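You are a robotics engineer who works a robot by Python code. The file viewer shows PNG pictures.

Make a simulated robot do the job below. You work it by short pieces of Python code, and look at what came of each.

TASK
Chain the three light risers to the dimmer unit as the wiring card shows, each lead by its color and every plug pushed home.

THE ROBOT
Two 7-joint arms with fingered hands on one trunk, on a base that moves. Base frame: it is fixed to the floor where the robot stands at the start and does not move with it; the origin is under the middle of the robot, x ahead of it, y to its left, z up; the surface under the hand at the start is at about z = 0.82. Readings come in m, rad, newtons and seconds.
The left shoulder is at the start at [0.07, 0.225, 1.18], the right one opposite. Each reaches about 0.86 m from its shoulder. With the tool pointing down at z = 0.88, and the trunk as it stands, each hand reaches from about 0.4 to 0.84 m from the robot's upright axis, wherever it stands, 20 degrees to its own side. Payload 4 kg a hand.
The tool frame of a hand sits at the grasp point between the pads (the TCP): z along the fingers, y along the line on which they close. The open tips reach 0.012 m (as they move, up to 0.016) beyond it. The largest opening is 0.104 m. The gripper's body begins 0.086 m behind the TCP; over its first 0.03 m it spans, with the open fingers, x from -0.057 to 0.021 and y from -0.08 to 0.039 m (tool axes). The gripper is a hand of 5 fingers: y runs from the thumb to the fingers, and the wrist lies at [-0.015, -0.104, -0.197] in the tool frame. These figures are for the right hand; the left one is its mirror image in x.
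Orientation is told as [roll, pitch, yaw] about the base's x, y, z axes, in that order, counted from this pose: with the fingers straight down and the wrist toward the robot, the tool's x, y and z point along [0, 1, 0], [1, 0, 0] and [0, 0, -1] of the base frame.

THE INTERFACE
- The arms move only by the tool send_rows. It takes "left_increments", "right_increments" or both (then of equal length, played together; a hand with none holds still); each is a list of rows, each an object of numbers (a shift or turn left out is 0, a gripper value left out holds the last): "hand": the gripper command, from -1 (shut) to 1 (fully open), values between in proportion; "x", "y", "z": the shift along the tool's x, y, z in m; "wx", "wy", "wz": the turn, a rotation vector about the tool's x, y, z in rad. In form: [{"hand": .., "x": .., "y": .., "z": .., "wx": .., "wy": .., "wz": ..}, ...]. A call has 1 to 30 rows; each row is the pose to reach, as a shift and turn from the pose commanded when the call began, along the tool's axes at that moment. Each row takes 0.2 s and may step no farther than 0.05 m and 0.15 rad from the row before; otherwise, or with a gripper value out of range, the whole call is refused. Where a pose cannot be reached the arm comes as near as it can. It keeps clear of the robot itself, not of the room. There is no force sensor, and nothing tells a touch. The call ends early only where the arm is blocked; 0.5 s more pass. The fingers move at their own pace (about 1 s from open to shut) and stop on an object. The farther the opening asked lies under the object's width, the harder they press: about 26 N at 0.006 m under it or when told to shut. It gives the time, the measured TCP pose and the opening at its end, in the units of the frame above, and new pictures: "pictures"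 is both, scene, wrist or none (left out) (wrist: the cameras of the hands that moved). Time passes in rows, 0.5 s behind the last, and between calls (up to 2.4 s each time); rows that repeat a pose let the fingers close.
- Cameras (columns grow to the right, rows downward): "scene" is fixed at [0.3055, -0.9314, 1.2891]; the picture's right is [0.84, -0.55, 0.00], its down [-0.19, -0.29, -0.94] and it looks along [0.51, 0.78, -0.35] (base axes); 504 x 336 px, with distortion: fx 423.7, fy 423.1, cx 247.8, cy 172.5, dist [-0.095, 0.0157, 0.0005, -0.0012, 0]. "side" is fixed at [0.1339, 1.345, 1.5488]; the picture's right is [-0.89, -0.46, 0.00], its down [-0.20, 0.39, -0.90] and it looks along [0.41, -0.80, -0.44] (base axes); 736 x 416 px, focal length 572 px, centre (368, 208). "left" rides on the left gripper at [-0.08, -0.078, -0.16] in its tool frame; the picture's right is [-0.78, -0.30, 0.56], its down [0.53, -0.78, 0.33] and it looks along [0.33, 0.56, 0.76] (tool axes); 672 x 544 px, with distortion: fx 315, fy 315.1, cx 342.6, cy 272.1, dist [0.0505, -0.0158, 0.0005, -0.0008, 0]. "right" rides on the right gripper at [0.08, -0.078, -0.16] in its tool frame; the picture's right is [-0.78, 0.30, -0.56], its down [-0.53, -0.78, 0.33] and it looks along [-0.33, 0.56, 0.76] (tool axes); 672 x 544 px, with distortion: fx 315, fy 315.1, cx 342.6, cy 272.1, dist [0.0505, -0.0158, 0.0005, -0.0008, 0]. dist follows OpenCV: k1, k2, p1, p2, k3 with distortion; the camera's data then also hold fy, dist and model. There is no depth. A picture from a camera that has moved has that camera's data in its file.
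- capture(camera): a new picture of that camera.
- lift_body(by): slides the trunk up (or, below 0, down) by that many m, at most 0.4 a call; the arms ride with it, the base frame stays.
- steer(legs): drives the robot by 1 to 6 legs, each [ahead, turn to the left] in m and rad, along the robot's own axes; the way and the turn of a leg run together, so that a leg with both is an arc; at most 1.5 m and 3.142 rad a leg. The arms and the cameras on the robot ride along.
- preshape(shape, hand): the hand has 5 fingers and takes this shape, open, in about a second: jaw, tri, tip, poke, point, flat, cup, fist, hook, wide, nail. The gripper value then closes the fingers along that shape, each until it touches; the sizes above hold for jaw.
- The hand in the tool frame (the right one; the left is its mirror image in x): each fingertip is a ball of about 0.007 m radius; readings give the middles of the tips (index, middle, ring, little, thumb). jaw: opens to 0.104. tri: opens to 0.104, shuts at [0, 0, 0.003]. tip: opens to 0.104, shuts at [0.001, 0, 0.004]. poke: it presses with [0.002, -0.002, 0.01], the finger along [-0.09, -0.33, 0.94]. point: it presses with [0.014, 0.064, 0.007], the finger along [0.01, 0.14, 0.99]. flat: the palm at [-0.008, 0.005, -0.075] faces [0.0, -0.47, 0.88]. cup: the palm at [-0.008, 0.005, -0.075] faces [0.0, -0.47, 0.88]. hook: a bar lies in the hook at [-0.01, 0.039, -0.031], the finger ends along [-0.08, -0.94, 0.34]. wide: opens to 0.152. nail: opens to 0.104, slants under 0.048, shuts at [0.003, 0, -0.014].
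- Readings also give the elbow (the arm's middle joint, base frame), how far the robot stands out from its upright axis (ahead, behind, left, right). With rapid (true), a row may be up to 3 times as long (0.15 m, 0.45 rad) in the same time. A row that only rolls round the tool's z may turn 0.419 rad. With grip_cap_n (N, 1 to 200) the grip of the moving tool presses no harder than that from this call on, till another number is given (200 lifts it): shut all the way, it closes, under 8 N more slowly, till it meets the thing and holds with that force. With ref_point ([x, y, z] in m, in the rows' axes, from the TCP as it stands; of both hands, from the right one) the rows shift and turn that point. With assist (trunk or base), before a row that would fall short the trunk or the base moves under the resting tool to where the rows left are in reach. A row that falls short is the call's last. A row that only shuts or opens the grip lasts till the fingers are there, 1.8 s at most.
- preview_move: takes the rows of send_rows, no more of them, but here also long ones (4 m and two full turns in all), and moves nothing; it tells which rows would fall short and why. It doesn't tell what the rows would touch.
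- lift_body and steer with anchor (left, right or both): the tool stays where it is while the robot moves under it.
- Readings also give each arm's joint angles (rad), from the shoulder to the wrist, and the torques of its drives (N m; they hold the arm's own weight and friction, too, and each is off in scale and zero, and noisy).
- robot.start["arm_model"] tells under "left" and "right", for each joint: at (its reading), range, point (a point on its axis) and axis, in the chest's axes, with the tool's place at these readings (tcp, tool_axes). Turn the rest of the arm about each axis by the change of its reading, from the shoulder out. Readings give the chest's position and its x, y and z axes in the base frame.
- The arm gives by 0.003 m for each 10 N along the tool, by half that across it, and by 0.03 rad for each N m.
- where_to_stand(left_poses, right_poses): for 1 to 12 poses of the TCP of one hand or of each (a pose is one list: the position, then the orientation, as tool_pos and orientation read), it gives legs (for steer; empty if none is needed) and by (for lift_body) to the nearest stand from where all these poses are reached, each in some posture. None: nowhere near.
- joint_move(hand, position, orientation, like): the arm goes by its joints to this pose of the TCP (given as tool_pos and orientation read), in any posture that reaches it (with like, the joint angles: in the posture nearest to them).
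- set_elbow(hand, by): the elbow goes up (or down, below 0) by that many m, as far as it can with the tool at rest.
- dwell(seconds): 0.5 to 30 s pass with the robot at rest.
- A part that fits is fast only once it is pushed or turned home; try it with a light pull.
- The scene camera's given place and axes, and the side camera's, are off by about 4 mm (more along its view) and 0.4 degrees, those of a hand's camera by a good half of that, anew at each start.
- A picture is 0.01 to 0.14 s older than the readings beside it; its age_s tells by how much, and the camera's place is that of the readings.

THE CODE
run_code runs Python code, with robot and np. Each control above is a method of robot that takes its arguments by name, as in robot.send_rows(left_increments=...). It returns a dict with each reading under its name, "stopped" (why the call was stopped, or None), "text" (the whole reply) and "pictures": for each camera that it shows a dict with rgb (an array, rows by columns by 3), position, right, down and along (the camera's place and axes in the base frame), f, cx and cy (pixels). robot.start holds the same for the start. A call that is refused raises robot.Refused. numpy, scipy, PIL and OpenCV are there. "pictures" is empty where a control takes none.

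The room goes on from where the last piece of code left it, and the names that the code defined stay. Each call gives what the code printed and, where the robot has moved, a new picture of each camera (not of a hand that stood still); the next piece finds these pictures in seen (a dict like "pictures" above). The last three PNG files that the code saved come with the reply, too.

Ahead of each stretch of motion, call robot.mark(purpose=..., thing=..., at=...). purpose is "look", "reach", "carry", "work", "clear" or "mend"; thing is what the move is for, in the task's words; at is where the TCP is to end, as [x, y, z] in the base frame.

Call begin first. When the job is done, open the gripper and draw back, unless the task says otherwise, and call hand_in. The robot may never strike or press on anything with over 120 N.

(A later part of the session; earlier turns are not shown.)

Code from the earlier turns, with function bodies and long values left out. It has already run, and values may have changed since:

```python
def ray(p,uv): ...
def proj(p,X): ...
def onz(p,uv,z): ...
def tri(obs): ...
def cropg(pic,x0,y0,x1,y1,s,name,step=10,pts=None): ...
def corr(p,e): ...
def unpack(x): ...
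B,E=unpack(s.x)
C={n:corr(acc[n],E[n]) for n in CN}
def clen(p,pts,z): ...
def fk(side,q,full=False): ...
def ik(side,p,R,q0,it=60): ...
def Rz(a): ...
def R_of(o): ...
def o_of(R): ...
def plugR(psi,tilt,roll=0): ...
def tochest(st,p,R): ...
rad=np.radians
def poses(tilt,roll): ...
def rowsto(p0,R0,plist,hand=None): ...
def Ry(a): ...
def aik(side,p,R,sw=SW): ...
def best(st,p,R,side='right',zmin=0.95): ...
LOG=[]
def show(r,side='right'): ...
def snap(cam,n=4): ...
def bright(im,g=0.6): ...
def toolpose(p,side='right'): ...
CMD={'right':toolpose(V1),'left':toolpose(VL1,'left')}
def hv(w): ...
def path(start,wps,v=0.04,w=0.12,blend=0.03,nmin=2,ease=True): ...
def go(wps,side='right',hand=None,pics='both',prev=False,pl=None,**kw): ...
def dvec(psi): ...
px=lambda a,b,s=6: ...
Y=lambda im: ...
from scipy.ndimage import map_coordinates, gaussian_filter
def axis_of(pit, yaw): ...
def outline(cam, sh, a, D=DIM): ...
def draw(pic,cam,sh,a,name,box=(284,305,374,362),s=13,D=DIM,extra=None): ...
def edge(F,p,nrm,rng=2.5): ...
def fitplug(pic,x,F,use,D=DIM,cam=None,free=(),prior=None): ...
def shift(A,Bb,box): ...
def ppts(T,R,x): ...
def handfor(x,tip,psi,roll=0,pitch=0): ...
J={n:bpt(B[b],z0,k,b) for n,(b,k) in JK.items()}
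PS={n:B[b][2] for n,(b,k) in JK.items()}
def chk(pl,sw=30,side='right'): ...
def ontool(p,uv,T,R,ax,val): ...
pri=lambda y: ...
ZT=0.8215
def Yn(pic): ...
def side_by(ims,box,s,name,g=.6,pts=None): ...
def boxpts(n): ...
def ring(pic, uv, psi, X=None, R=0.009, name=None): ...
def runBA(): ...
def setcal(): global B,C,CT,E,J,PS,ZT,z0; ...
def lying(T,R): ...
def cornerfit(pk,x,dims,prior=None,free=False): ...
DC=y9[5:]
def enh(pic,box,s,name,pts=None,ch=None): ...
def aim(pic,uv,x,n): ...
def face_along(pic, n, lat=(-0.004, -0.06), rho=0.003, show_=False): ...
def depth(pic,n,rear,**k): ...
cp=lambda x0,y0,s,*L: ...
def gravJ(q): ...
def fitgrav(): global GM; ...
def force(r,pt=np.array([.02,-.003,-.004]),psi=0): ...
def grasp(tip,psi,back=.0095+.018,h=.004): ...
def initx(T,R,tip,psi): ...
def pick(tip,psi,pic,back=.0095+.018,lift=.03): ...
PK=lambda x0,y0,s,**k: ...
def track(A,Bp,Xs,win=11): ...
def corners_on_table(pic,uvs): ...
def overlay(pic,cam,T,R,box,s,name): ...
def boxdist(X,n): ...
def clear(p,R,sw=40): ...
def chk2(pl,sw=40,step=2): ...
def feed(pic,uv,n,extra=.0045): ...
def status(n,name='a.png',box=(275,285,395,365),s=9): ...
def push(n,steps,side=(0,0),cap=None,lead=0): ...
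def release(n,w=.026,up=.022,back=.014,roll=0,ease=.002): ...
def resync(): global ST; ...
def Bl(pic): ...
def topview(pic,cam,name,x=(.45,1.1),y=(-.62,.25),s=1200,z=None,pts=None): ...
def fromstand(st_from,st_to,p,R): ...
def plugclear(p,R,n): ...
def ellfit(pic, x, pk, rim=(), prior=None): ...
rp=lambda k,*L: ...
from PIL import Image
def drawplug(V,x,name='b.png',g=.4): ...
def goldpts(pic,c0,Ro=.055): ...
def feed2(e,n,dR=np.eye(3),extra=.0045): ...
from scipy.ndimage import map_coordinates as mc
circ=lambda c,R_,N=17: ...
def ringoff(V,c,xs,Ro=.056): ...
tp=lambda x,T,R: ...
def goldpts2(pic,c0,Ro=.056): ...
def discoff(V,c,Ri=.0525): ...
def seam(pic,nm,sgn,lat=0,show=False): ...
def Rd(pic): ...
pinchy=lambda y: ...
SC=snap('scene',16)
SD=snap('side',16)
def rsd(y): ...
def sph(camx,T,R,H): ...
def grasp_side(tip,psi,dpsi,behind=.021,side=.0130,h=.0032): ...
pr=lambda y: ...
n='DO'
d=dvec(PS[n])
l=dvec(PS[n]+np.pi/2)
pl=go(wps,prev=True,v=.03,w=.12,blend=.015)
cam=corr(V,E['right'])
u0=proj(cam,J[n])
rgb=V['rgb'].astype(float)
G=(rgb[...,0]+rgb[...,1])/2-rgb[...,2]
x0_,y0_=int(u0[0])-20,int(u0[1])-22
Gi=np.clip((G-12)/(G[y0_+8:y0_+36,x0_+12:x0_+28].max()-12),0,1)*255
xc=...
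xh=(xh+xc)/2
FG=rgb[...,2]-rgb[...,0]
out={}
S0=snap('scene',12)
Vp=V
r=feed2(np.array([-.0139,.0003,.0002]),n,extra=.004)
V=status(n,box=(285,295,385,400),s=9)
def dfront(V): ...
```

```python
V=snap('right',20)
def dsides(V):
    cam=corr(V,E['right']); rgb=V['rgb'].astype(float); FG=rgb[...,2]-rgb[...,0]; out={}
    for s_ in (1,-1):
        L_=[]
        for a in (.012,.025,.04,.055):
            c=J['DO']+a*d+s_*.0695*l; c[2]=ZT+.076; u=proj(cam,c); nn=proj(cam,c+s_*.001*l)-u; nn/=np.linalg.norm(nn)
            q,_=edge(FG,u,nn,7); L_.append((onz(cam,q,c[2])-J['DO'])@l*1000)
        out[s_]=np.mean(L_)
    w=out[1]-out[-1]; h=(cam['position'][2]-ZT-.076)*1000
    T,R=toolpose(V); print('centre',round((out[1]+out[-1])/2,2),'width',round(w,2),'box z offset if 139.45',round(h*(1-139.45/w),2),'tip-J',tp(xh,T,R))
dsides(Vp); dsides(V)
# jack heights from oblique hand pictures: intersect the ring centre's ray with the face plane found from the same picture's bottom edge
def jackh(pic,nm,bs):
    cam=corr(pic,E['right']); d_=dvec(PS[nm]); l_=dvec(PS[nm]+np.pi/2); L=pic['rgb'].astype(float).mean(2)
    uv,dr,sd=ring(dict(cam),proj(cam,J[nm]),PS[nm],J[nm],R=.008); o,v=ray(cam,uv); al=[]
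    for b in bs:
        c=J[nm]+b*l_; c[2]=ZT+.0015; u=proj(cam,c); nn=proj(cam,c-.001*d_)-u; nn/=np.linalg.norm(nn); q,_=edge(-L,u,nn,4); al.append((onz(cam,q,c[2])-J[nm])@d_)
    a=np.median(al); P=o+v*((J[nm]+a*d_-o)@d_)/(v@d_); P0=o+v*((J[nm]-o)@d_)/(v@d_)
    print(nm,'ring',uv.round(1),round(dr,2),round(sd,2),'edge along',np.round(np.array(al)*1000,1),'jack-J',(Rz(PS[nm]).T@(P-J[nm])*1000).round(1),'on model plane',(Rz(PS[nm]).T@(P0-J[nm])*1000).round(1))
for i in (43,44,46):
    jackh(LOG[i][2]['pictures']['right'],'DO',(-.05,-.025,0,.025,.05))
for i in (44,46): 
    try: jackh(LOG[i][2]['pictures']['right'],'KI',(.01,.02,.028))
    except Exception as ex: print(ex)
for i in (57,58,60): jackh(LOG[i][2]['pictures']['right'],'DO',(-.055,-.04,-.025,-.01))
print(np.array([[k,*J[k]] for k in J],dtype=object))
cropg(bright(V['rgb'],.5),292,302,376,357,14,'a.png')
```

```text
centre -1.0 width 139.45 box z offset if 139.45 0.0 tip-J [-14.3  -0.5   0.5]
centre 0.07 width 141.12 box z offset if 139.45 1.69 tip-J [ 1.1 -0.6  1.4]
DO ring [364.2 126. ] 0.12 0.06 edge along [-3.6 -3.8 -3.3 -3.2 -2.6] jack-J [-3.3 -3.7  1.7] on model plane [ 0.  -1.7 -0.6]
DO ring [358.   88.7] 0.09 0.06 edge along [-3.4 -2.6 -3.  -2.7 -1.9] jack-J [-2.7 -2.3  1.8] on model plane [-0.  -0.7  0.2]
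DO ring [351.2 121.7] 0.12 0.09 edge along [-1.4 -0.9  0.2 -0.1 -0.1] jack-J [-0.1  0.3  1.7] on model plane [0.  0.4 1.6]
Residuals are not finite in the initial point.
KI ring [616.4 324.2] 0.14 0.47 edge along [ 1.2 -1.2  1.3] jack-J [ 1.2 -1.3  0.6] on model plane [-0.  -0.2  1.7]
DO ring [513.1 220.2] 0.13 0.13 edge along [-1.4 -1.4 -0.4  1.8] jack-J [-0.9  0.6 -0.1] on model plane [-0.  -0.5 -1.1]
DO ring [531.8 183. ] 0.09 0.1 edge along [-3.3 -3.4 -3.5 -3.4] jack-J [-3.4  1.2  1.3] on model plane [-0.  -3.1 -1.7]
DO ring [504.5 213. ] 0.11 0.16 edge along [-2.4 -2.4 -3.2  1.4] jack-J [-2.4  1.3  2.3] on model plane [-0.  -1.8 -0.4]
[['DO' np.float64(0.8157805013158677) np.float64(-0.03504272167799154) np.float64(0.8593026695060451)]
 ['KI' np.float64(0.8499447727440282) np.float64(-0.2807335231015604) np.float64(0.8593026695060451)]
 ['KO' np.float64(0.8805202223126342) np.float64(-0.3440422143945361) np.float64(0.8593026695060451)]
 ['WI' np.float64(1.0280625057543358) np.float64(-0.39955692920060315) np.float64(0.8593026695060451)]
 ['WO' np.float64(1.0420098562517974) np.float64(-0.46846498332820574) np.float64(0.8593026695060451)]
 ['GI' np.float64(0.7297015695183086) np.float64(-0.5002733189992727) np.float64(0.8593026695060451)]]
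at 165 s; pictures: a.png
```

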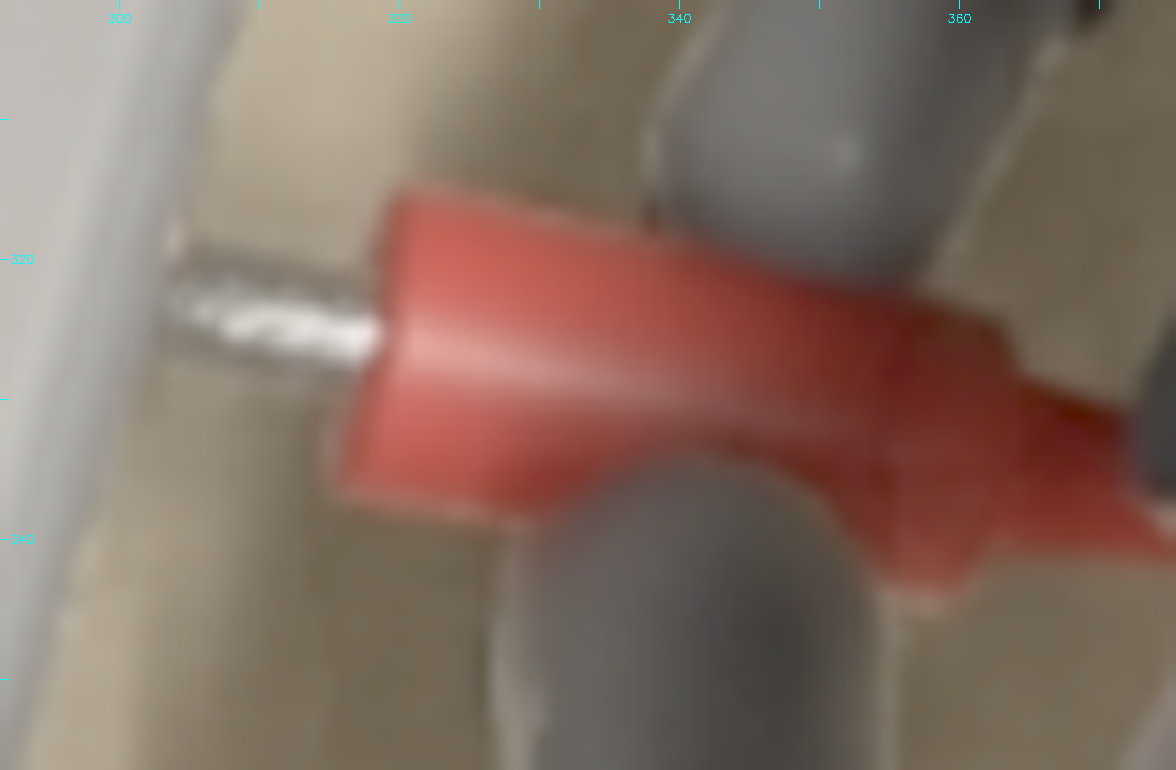

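```python
SCn=snap('scene',24); SDn=snap('side',24)
T,R=toolpose(V); a_=axis_of(*xh[3:5]); Pm=np.array([T+R@(xh[:3]+a_*k) for k in (.0094,0,-.013,-.026)])
for nm,pic,old,f in (('side',SDn,SD,'a.png'),('scene',SCn,SC,'b.png')):
    u=proj(C[nm],J['DO']); b=(int(u[0])-14,int(u[1])-12,int(u[0])+16,int(u[1])+12) if nm=='side' else (int(u[0])-20,int(u[1])-12,int(u[0])+10,int(u[1])+14)
    cropg(bright(pic['rgb'],.6),*b,22,'t1.png',pts=proj(C[nm],Pm)); cropg(bright(old['rgb'],.8),*b,22,'t2.png',pts=proj(C[nm],[J['DO']]))
    Image.fromarray(np.hstack([np.array(Image.open('t1.png').convert('RGB')),np.array(Image.open('t2.png').convert('RGB'))])).save(f)
import os; os.remove('t1.png'); os.remove('t2.png')
```

```text
at 165 s; pictures: a.png, b.png
```

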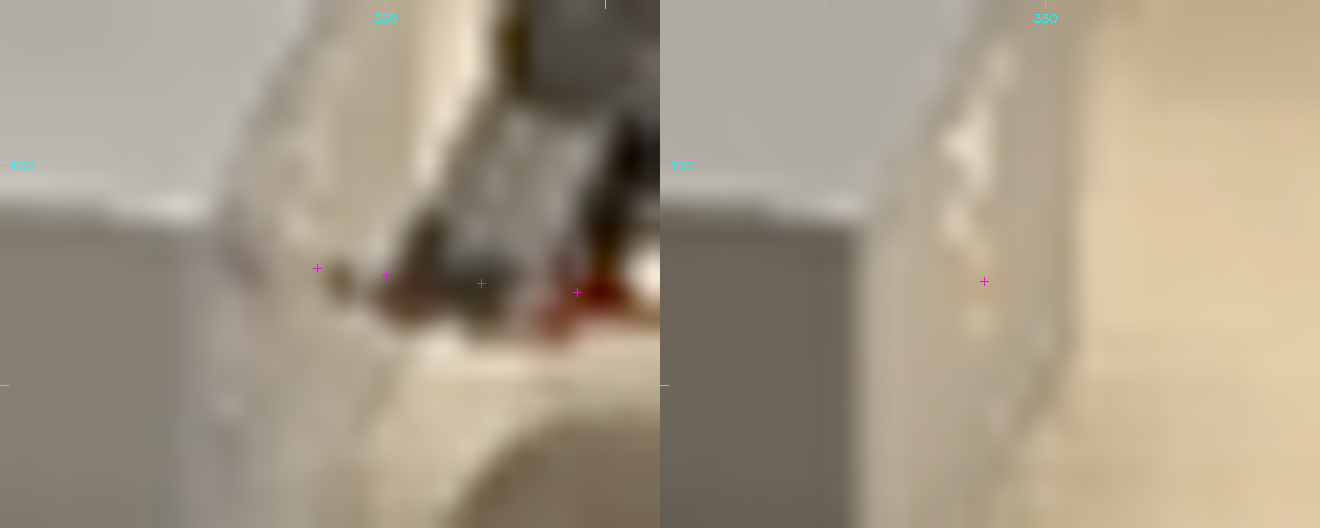

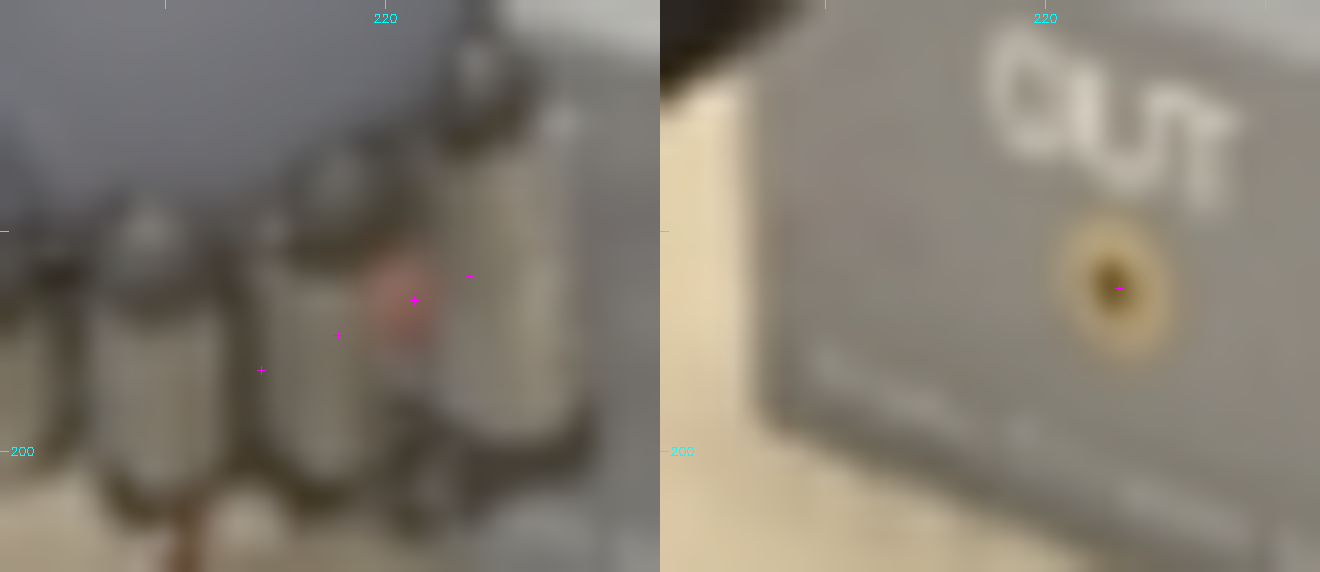

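```python
r=push(n,(.001,.002,.003),cap=200,side=(.0003,0)); V=status(n,box=(285,295,385,400),s=9); print(dfront(V)); dsides(V)
```

```text
t 165.4 stopped None | pos [0.7964, -0.0377, 0.8487] ori [0.33, 0.344, -1.457] w 0.0058
  q [0.127, 0.117, -0.386, 1.813, -0.258, -1.794, 2.154] tau [9.22, 0.16, 1.13, 4.42, -0.99, 0.6, 0.28] elbow [0.4714, -0.19, 0.9763]
  tips [[0.0041, 0.0085, -0.0141], [-0.008, -0.0026, -0.0594], [-0.0254, -0.0059, -0.065], [-0.0365, -0.0057, -0.0694], [0.0029, -0.0118, -0.0144]] chest [0.2885, 0.0301, 1.3015]
  cam-TCP [ 0.7964 -0.0372  0.847 ] minus cmd (mm) [-0.8789  0.7811  0.8861] rot(mrad) [-2.6074 -3.7815  1.2296]
force (array([ 4.2, -2.5, -0.7]), array([ 0.53,  0.02, -0.34, -0.25,  0.06, -0.06,  0.12]))
tip (no slip) - jack [4.2 1.5 0.7]
[0.3 0.4 0.4 0.5 0.5]
centre 0.34 width 139.5 box z offset if 139.45 0.05 tip-J [4.2 1.5 0.7]
at 165 s; pictures: scene, side, a.png
```

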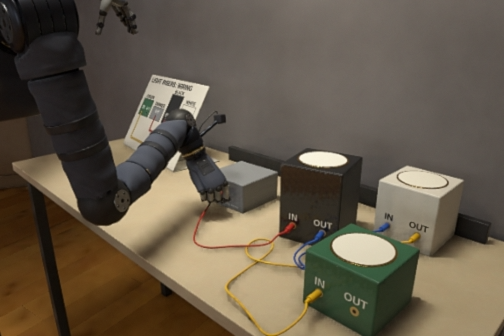

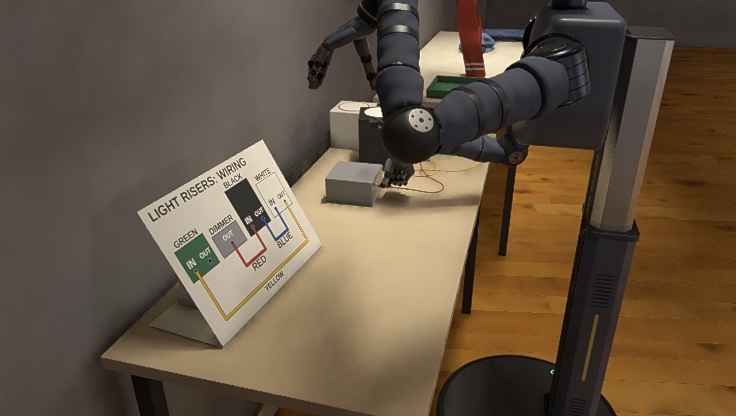

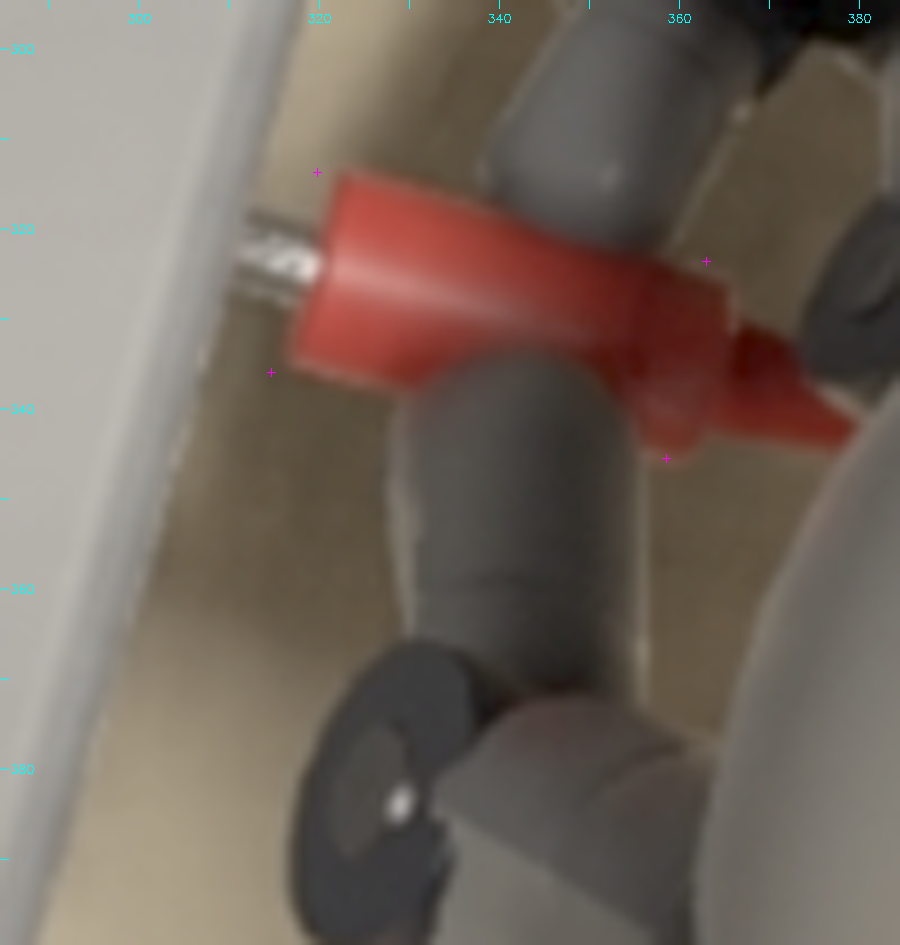

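```python
r=push(n,(.002,.005,.0075,.0095),side=(.001,.0002)); V=status(n,box=(300,295,400,400),s=9); print(dfront(V)); dsides(V)
S=snap('scene',12); print(shift(S0,S,(236,158,278,215)))
```

```text
t 166.5 stopped None | pos [0.8021, -0.035, 0.8479] ori [0.328, 0.344, -1.46] w 0.0057
  q [0.148, 0.108, -0.384, 1.782, -0.258, -1.787, 2.15] tau [11.84, -0.09, 1.94, 4.83, -1.16, 1.68, 0.35] elbow [0.4804, -0.1867, 0.9808]
  tips [[0.0041, 0.0085, -0.0141], [-0.008, -0.0026, -0.0594], [-0.0247, -0.0041, -0.0649], [-0.0365, -0.0057, -0.0694], [0.0024, -0.0121, -0.0154]] chest [0.2875, 0.0321, 1.3008]
  cam-TCP [ 0.8025 -0.0339  0.846 ] minus cmd (mm) [-3.7919  0.8001 -0.377 ] rot(mrad) [-1.9395 -1.6585  0.4975]
force (array([10. , -2.2, -1.4]), array([ 0.64, -0.06,  0.15, -0.2 ,  0.12, -0.06,  0.09]))
tip (no slip) - jack [10.9  3.1 -0.4]
[0.5 0.5 0.5 0.4 0.6]
centre 0.98 width 138.99 box z offset if 139.45 -0.47 tip-J [10.9  3.1 -0.4]
[ 0.0226 -0.0061]
at 166 s; pictures: scene, right, side, a.png
```

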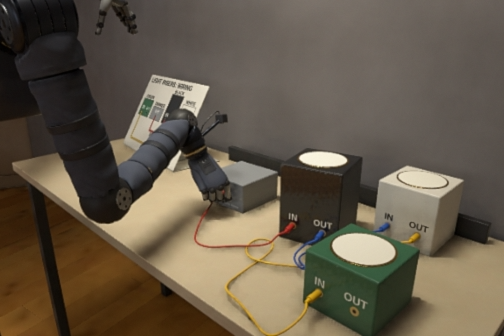

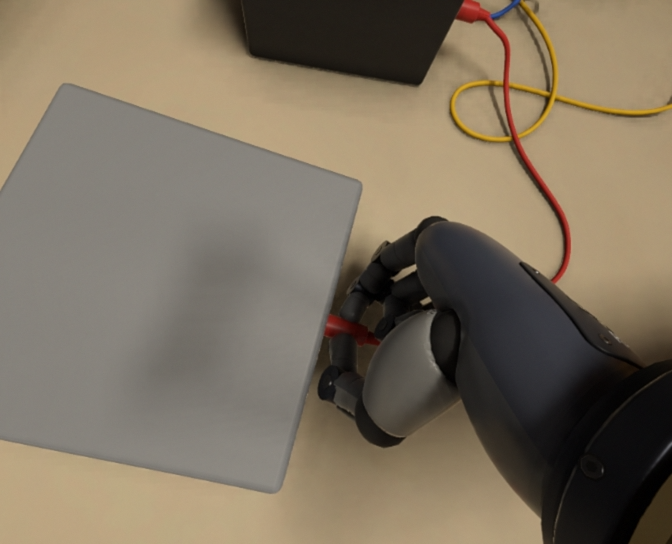

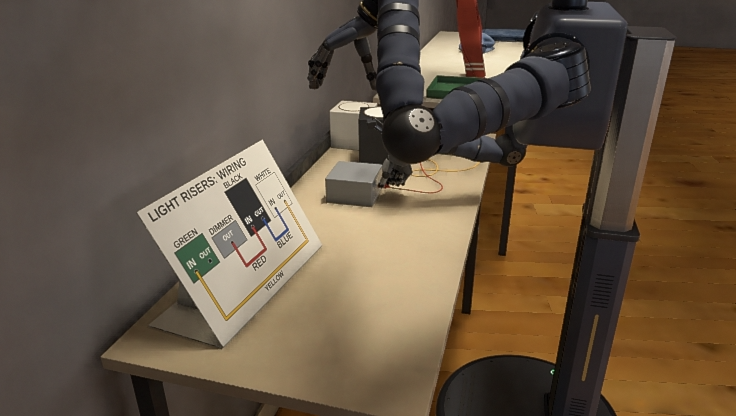

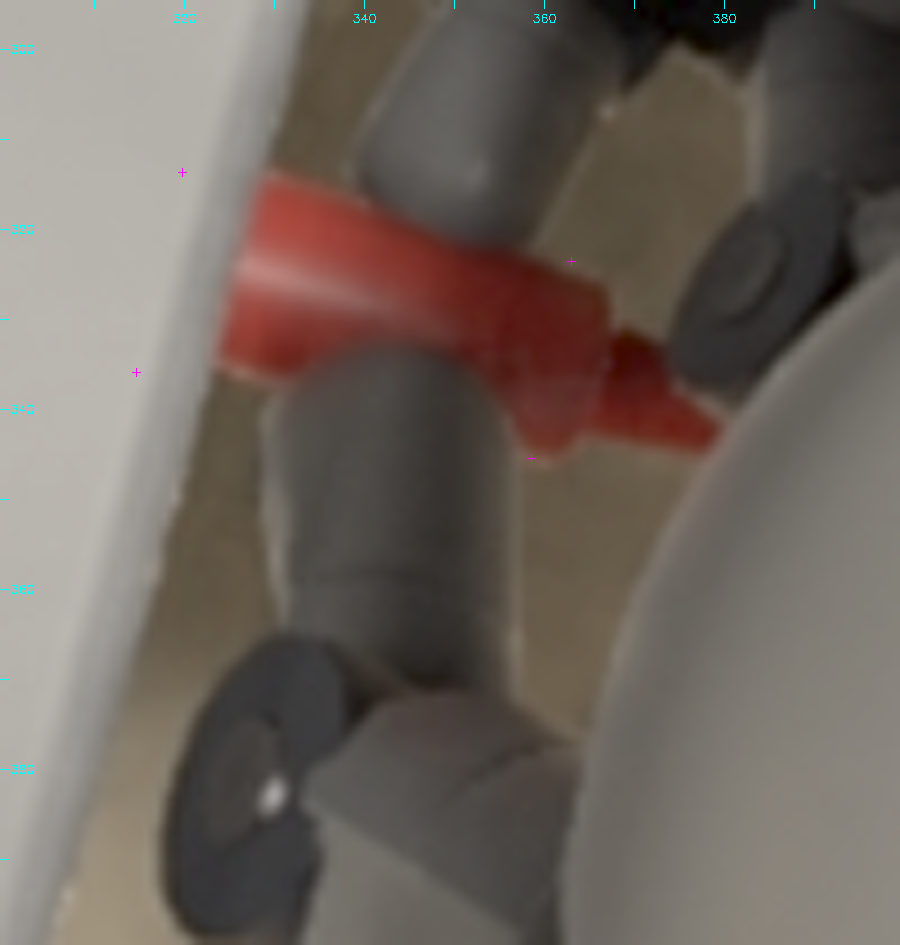

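```python
r=push(n,(.0017,.0033)); V=status(n,box=(300,295,400,400),s=9); print(dfront(V)); dsides(V)
S=snap('scene',12); print(shift(S0,S,(236,158,278,215))); V2=V
```

```text
t 167.2 stopped None | pos [0.8052, -0.0357, 0.8462] ori [0.328, 0.344, -1.46] w 0.0057
  q [0.155, 0.106, -0.382, 1.773, -0.258, -1.785, 2.149] tau [12.05, -0.67, 1.36, 5.33, -0.95, 1.67, 0.29] elbow [0.481, -0.1836, 0.9762]
  tips [[0.0041, 0.0085, -0.0141], [-0.008, -0.0026, -0.0594], [-0.0247, -0.0041, -0.0649], [-0.0365, -0.0057, -0.0694], [0.0024, -0.0121, -0.0154]] chest [0.2873, 0.0317, 1.3008]
  cam-TCP [ 0.8058 -0.0352  0.8478] minus cmd (mm) [-3.6554 -1.2738  1.5005] rot(mrad) [-0.8371 -1.8645  0.6461]
force (array([ 8.9, -1. , -0.1]), array([ 0.67,  0.06,  0.06, -0.2 ,  0.11, -0.06,  0.08]))
tip (no slip) - jack [13.8  1.1  1.5]
[2.4 2.5 2.4 2.2 2.2]
centre -0.93 width 140.81 box z offset if 139.45 1.38 tip-J [13.8  1.1  1.5]
[ 0.5741 -0.1584]
at 167 s; pictures: scene, side, a.png
```

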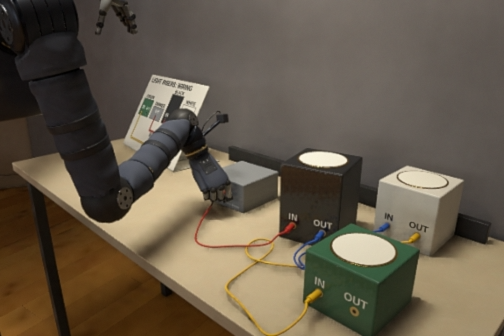

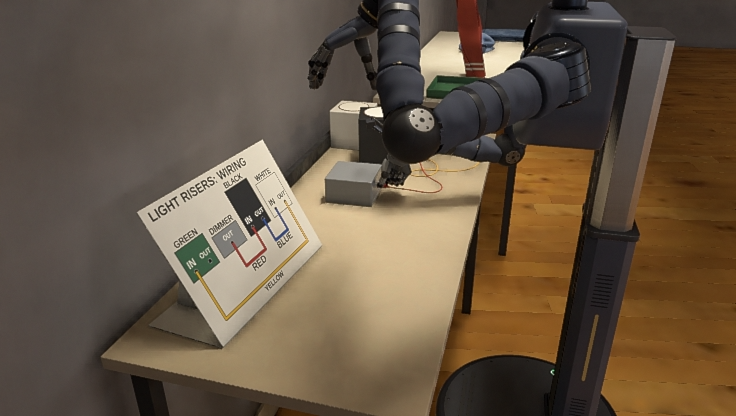

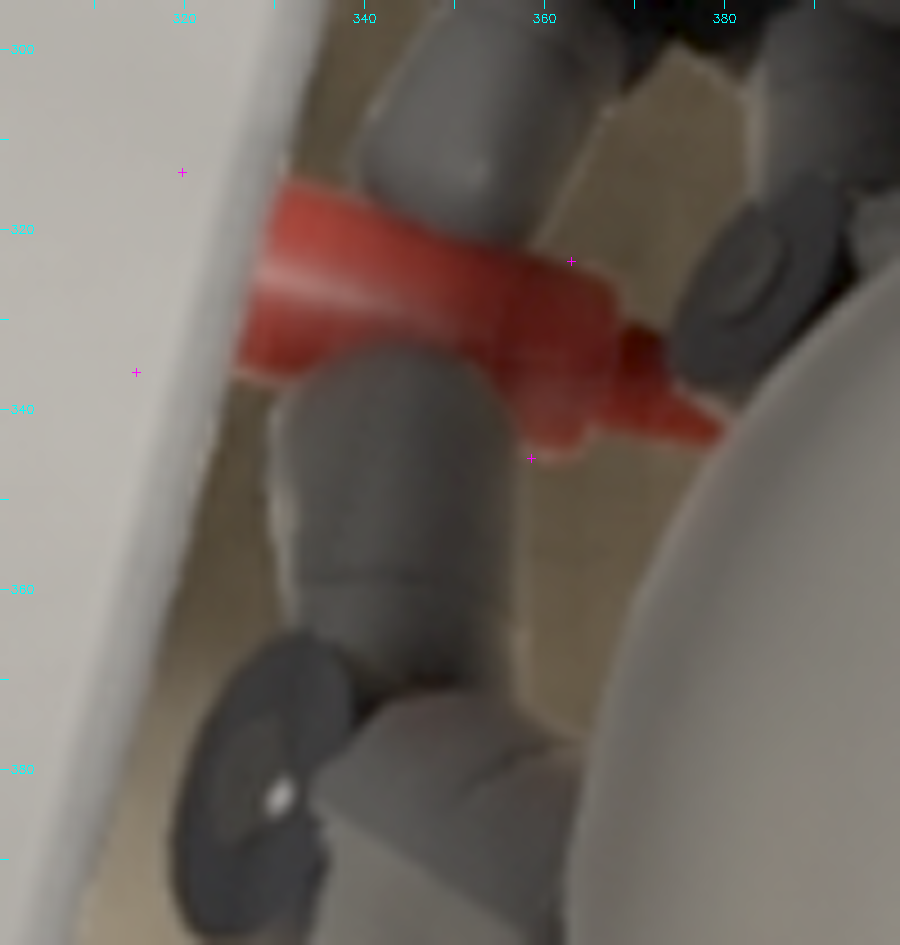

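```python
V=snap('right',24)
def reardepth(V,guess,name=None):
    cam=corr(V,E['right']); fr=np.mean(dfront(V))/1000; F=Rd(V); out=[]; pts=[]
    cam_z=cam['position'][2]
    for q0 in guess:
        u=np.array(q0,float); nn=np.array([.965,.26]); q,_=edge(F,u,nn,2.5); pts.append(q)
        out.append((fr-(onz(cam,q,J['DO'][2]+.001)-J['DO'])@d)*1000)
    print('face',round(fr*1000,2),'rear rim behind the face',np.round(out,2)); return pts
p1=reardepth(LOG[-2][2]['pictures']['right'],[(366.6,328),(363.3,343.6)])
p2=reardepth(V,[(367.8,327.8),(364.3,343.4)])
cropg(bright(V['rgb'],.45),318,305,388,355,16,'a.png',pts=np.array(p2))
p3=reardepth(Vp,[(363.9,326.3),(360.8,343)]); T,R=toolpose(Vp); print('expected in the pre picture', (np.mean(dfront(Vp))/1000-(T+R@(xh[:3]-.026*axis_of(*xh[3:5]))-J['DO'])@d)*1000, DC)
```

```text
face 0.54 rear rim behind the face [26.95 26.88]
face 2.34 rear rim behind the face [26.95 26.76]
face -0.34 rear rim behind the face [49.29 49.41]
expected in the pre picture 49.30466793741616 [0.0062 0.0255 0.0093]
at 167 s; pictures: a.png
```

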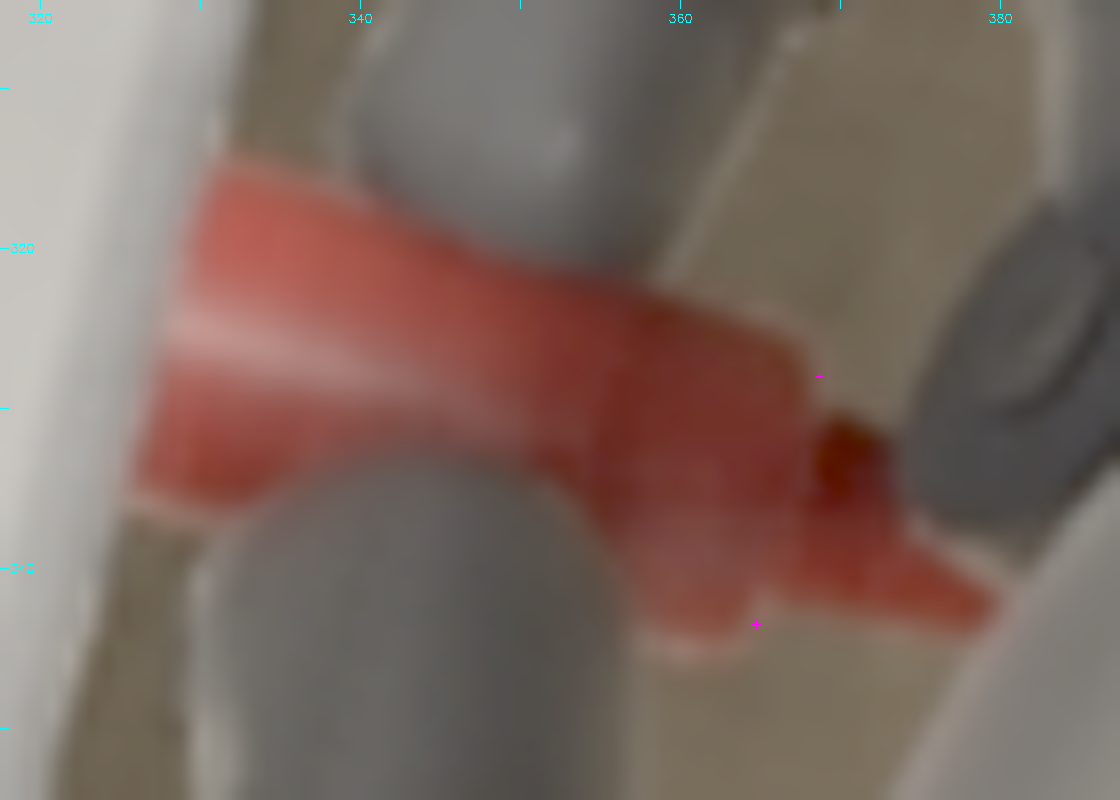

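```python
robot.mark(purpose='work',thing='light pull on red plug in dimmer OUT',at=[float(v) for v in CMD['right'][0]-.0095*d])
r=push(n,(-.0025,-.0055,-.008,-.0098),side=(-.0005,0)); V=snap('right',16)
cropg(bright(V['rgb'],.45),310,305,380,355,16,'a.png'); p2=reardepth(V,[(364.8,327.5),(361.3,343.4)])
S=snap('scene',12); print(shift(S0,S,(236,158,278,215)))
```

```text
t 168.1 stopped None | pos [0.8032, -0.0355, 0.8481] ori [0.332, 0.344, -1.456] w 0.0052
  q [0.141, 0.11, -0.38, 1.792, -0.26, -1.785, 2.149] tau [6.49, -0.33, 0.53, 4.72, -0.58, -0.6, 0.06] elbow [0.4773, -0.1874, 0.9752]
  tips [[0.0041, 0.0084, -0.0141], [-0.008, -0.0026, -0.0594], [-0.0247, -0.0041, -0.0649], [-0.0365, -0.0057, -0.0694], [0.0028, -0.0118, -0.0145]] chest [0.2887, 0.0315, 1.3006]
  cam-TCP [ 0.8053 -0.0343  0.847 ] minus cmd (mm) [5.1825 2.4476 0.6261] rot(mrad) [-0.5829 -5.014   2.42  ]
force (array([-3.3, -1.7,  1.4]), array([ 0.06,  0.04, -0.09, -0.03,  0.03, -0.01,  0.05]))
face 3.04 rear rim behind the face [26.44 26.25]
[ 0.6716 -0.1897]
at 168 s; pictures: scene, side, a.png
```

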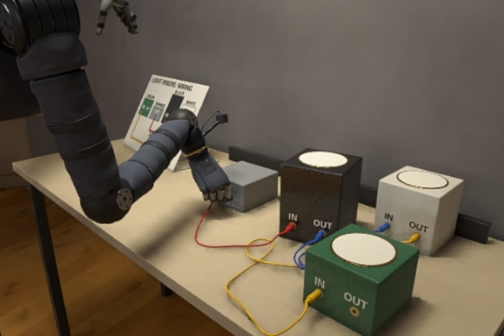

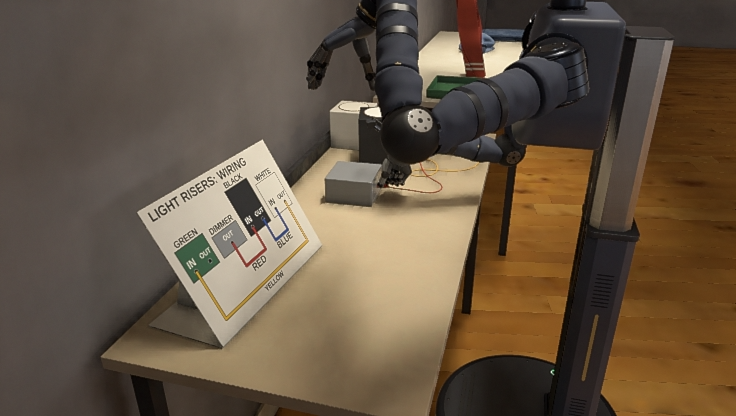

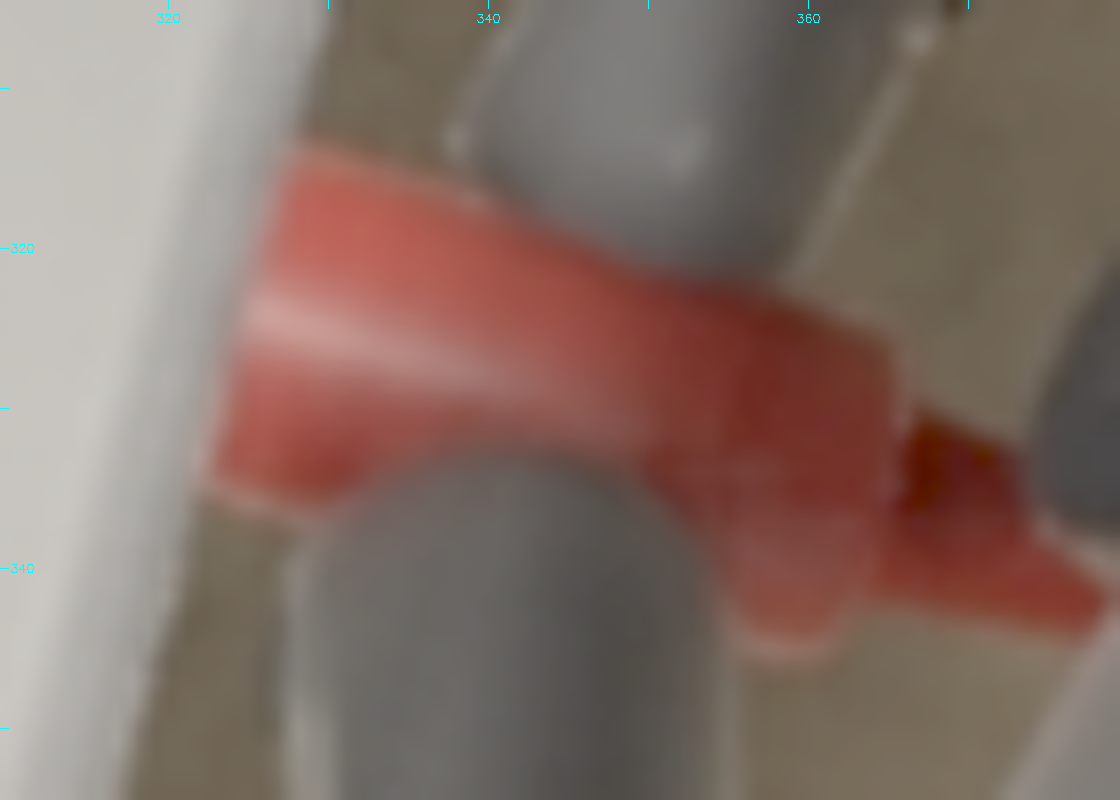

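```python
robot.mark(purpose='clear',thing='red plug in dimmer OUT',at=[float(v) for v in CMD['right'][0]-.02*d+[0,0,.026]])
r=release(n,w=.024,up=.028,back=.022,roll=rad(20),ease=.002); print(force(r,psi=PS[n]))
V=snap('right',20); cam=corr(V,E['right']); u0=proj(cam,J[n]+.002*d); print(u0,(Rz(PS[n]).T@(cam['position']-J[n])*1000).round(1))
cropg(bright(V['rgb'],.6),int(u0[0])-22,int(u0[1])-25,int(u0[0])+48,int(u0[1])+33,17,'a.png')
print(dfront(V))
```

```text
t 170.4 stopped None | pos [0.7852, -0.0532, 0.8739] ori [0.331, 0.344, -1.46] w 0.0245
  q [0.105, 0.145, -0.368, 1.932, -0.246, -1.878, 2.124] tau [7.51, -0.75, 0.27, 4.32, -0.42, 0.09, -0.01] elbow [0.4669, -0.203, 0.9758]
  tips [[0.0019, 0.0202, -0.0137], [-0.0094, -0.0038, -0.0469], [-0.0256, -0.0068, -0.055], [-0.0355, -0.0075, -0.0616], [0.0023, -0.0204, -0.0152]] chest [0.2886, 0.03, 1.3005]
  cam-TCP [ 0.7843 -0.0534  0.8723] minus cmd (mm) [ 1.3975 -2.6019 -0.3442] rot(mrad) [-2.3301 -4.4265  0.7548]
(array([ 0.3, -0.3,  0. ]), array([ 0.71, -0.14, -0.14, -0.29, -0.01, -0.05, -0.01]))
[273.291  335.5572] [ -8.7  -1.7 204.6]
[1.6 1.5 1.4 1.2 1.2]
at 170 s; pictures: scene, right, side, a.png
```

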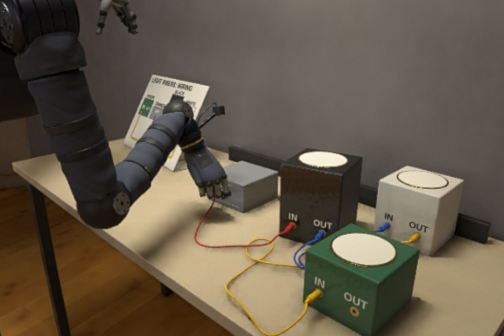

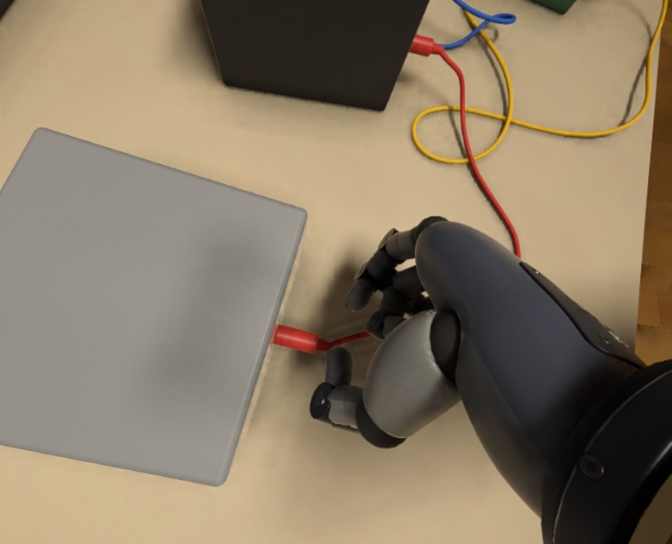

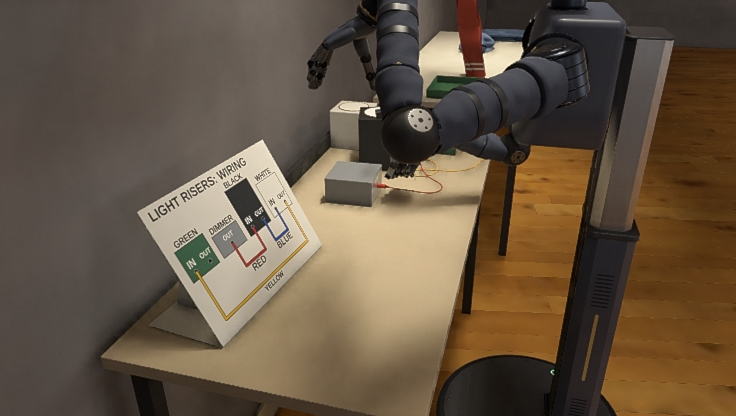

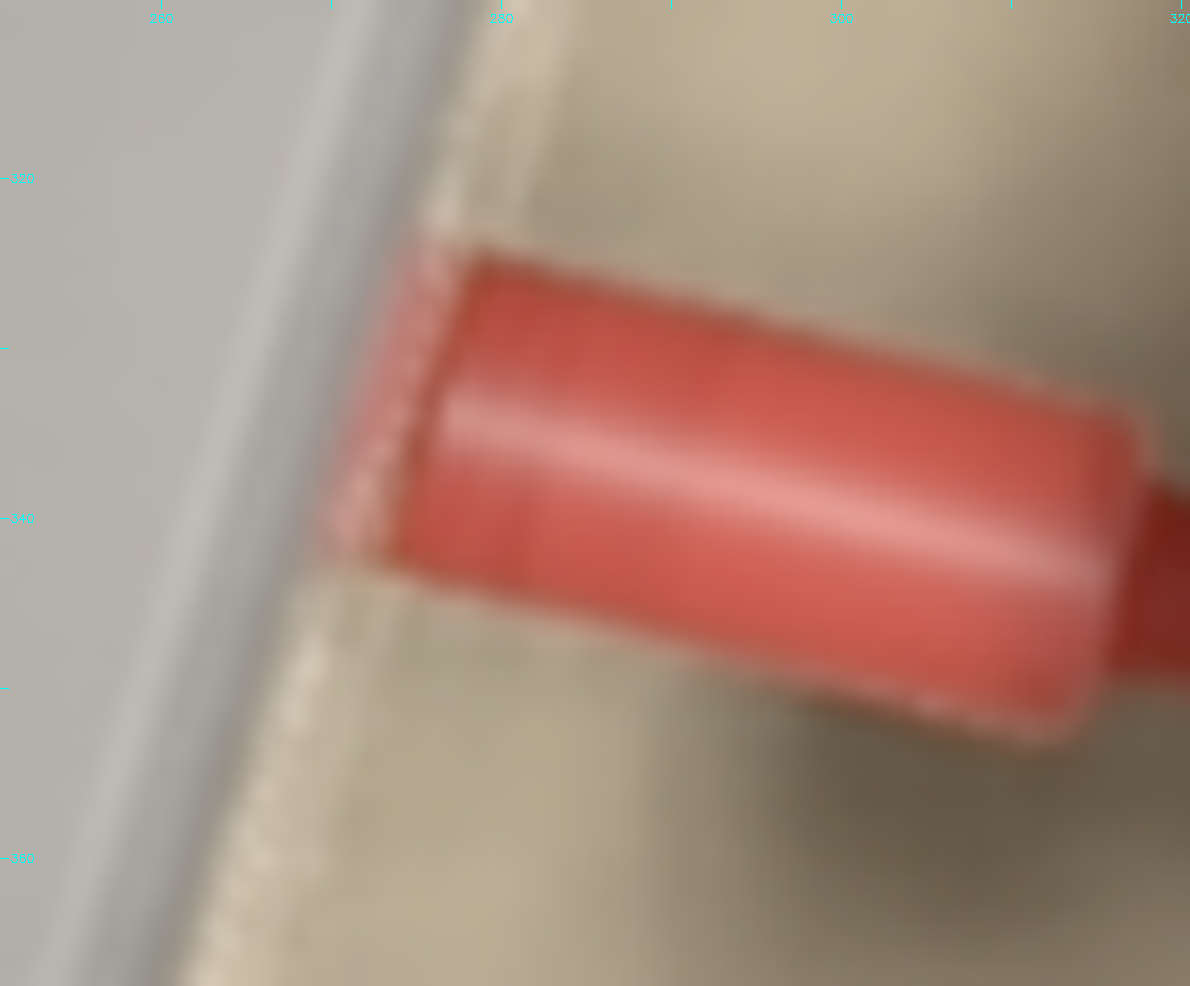

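```python
VD=V
def rect(pic,nm,z,name=None,sh=0):
    cam=corr(pic,E['right']); d_=dvec(PS[nm]); l_=dvec(PS[nm]+np.pi/2)
    a=np.arange(.005,-.032,-.0001); b=np.arange(-.022,.022,.0001); A,Bq=np.meshgrid(a,b)
    P=J[nm]+(A[...,None]+sh)*d_+Bq[...,None]*l_; P[...,2]=z; U=proj(cam,P.reshape(-1,3))
    im=np.stack([mc(pic['rgb'][...,c].astype(float),U[:,::-1].T,order=3).reshape(A.shape) for c in range(3)],-1).clip(0,255).astype(np.uint8)
    return bright(im,.7)
pics={'DO':(VD,.0015),'KI':(LOG[66][2]['pictures']['right'],0),'KO':(LOG[56][2]['pictures']['right'],0),'WI':(LOG[42][2]['pictures']['right'],0),'WO':(LOG[27][2]['pictures']['right'],0),'GI':(LOG[16][2]['pictures']['right'],.001)}
from PIL import ImageDraw
tiles=[]
for nm,(pic,sh) in pics.items():
    A=rect(pic,nm,J[nm][2],sh=sh); Bm=rect(pic,nm,ZT+.003,sh=sh)
    im=A.copy(); im[:90]=Bm[:90]; im[-90:]=Bm[-90:]     # outer strips: rectified at the table's height, where the face's bottom edge lies
    I=Image.fromarray(im); dr=ImageDraw.Draw(I); dr.text((300,5),nm,fill=(255,255,255))
    for x in range(0,370,10): dr.line([(x,88),(x,92 if x%50 else 97)],fill=(0,255,255)); dr.line([(x,348),(x,352 if x%50 else 343)],fill=(0,255,255))
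    tiles.append(np.array(I))
Image.fromarray(np.vstack([np.hstack(tiles[:3]),np.hstack(tiles[3:])])).resize((1443,1144),Image.BICUBIC).save('a.png')
```

```text
at 170 s; pictures: a.png
```

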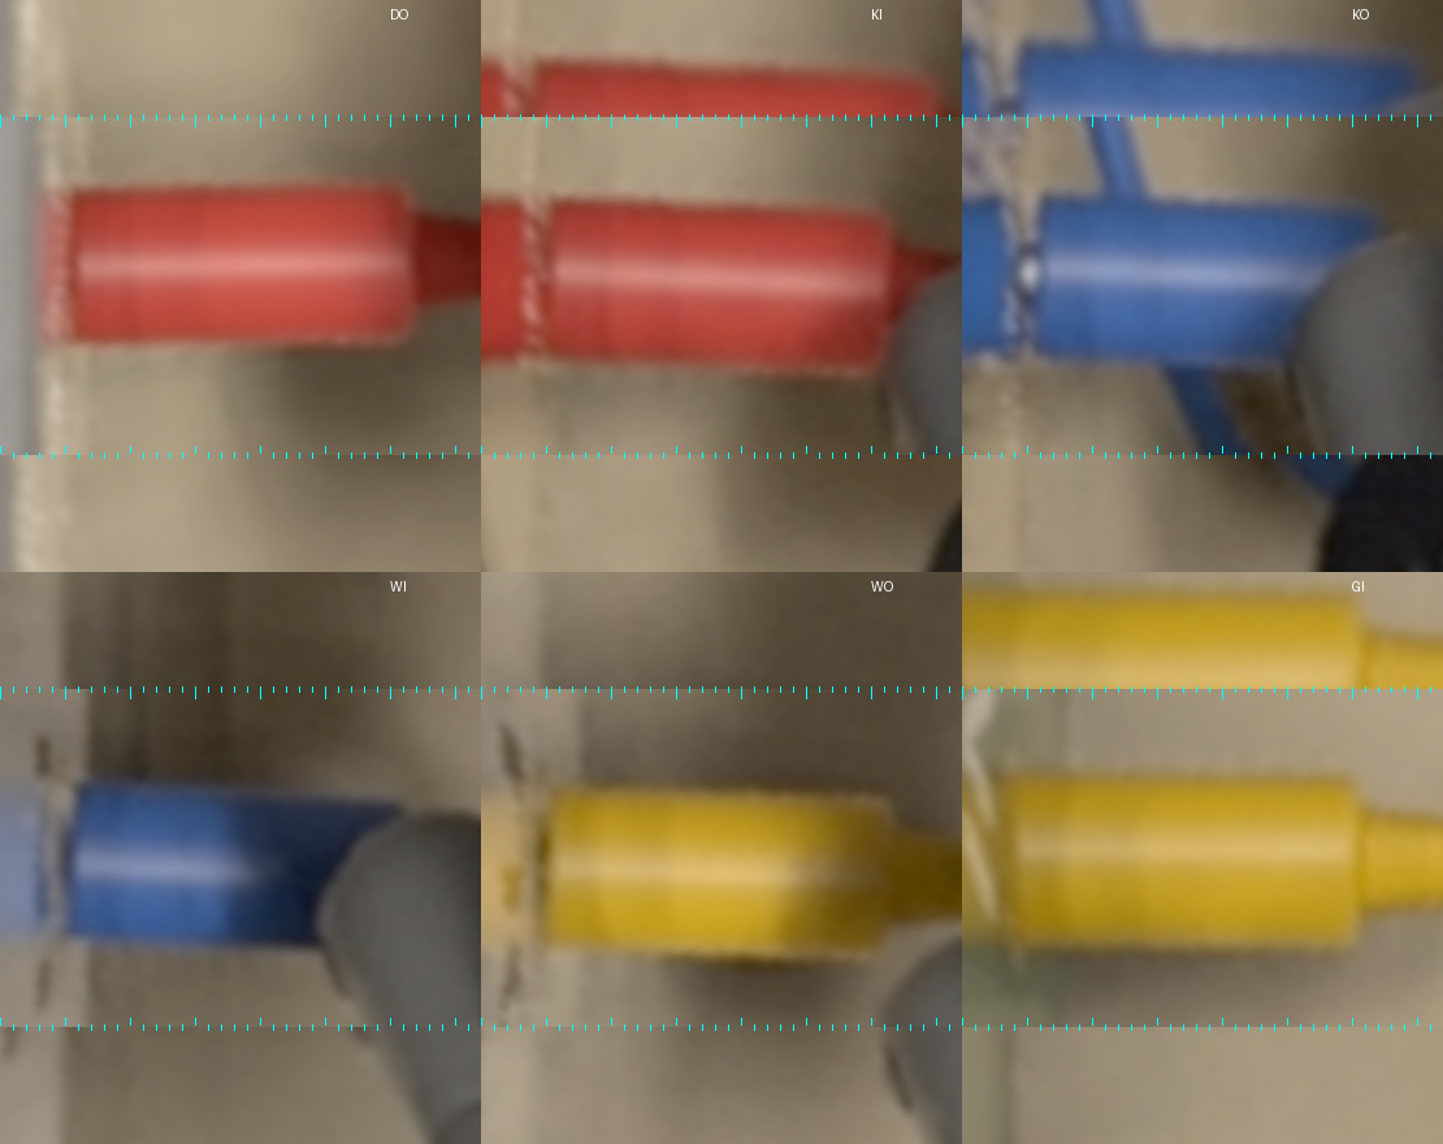

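```python
def rims(pic,nm,F,sh=0):
    cam=corr(pic,E['right']); d_=dvec(PS[nm]); l_=dvec(PS[nm]+np.pi/2)
    ss=np.arange(-.012,.0121,.0001); res=[]
    def cen(k):
        g=mc(F,proj(cam,J[nm]-k*d_+ss[:,None]*l_)[:,::-1].T,order=1); h=(np.percentile(g,85)+np.percentile(g,10))/2; i0=len(ss)//2
        a=i0; b=i0
        while a>0 and g[a]>h: a-=1
        while b<len(ss)-1 and g[b]>h: b+=1
        return (ss[a]+ss[b])/2,(ss[b]-ss[a])/2
    out=[]
    for k0,kc,sg in ((0,.003,1),(.026,.023,-1)):
        c,hw=cen(kc-sh); e_=[]
        for s_ in (-1,1):
            ks=np.arange(-.0035,.0035,.00005); pr_=mc(F,proj(cam,J[nm]+(sh-k0)*d_+(c+s_*(hw-.0013))*l_+ks[:,None]*d_*sg)[:,::-1].T,order=3)
            g=np.gradient(gaussian_filter(pr_,4)); i=g[15:-15].argmin()+15; e_.append(round((sh-k0+sg*ks[i])*1000,2))
        out.append(e_)
    print(nm,'cam',(Rz(PS[nm]).T@(cam['position']-J[nm])*1000).round(0),'front',out[0],'rear',out[1])
P61=LOG[61][2]['pictures']['right']; P66=LOG[66][2]['pictures']['right']
BF=lambda p:gaussian_filter(p['rgb'][...,2].astype(float)-p['rgb'][...,0],.4)
print('ring plane in picture 61: +0.6'); rims(P61,'KO',BF(P61))
print('picture 66'); rims(P66,'KO',BF(P66)); rims(P66,'KI',Rd(P66))
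print('dimmer, face at',dfront(VD).mean()); rims(VD,'DO',Rd(VD),.0015)
A=rect(P61,'KO',J['KO'][2]); Bm=rect(P61,'KI',J['KI'][2]); I=Image.fromarray(np.hstack([A,Bm])); dr=ImageDraw.Draw(I)
for x in list(range(0,370,10))+list(range(370,740,10)): dr.line([(x,88),(x,92 if (x%370)%50 else 99)],fill=(0,255,255))
I.resize((1480,880),Image.BICUBIC).save('a.png')
```

```text
ring plane in picture 61: +0.6
KO cam [-18. 123. 171.] front [np.float64(-1.95), np.float64(-0.65)] rear [np.float64(-26.55), np.float64(-26.0)]
picture 66
KO cam [ -7. 123. 197.] front [np.float64(0.45), np.float64(-0.9)] rear [np.float64(-26.65), np.float64(-25.9)]
KI cam [ -7.  52. 197.] front [np.float64(-0.55), np.float64(-0.5)] rear [np.float64(-26.4), np.float64(-26.05)]
dimmer, face at 1.3800000000000001
DO cam [ -9.  -2. 205.] front [np.float64(3.6), np.float64(3.6)] rear [np.float64(-25.0), np.float64(-25.15)]
at 170 s; pictures: a.png
```

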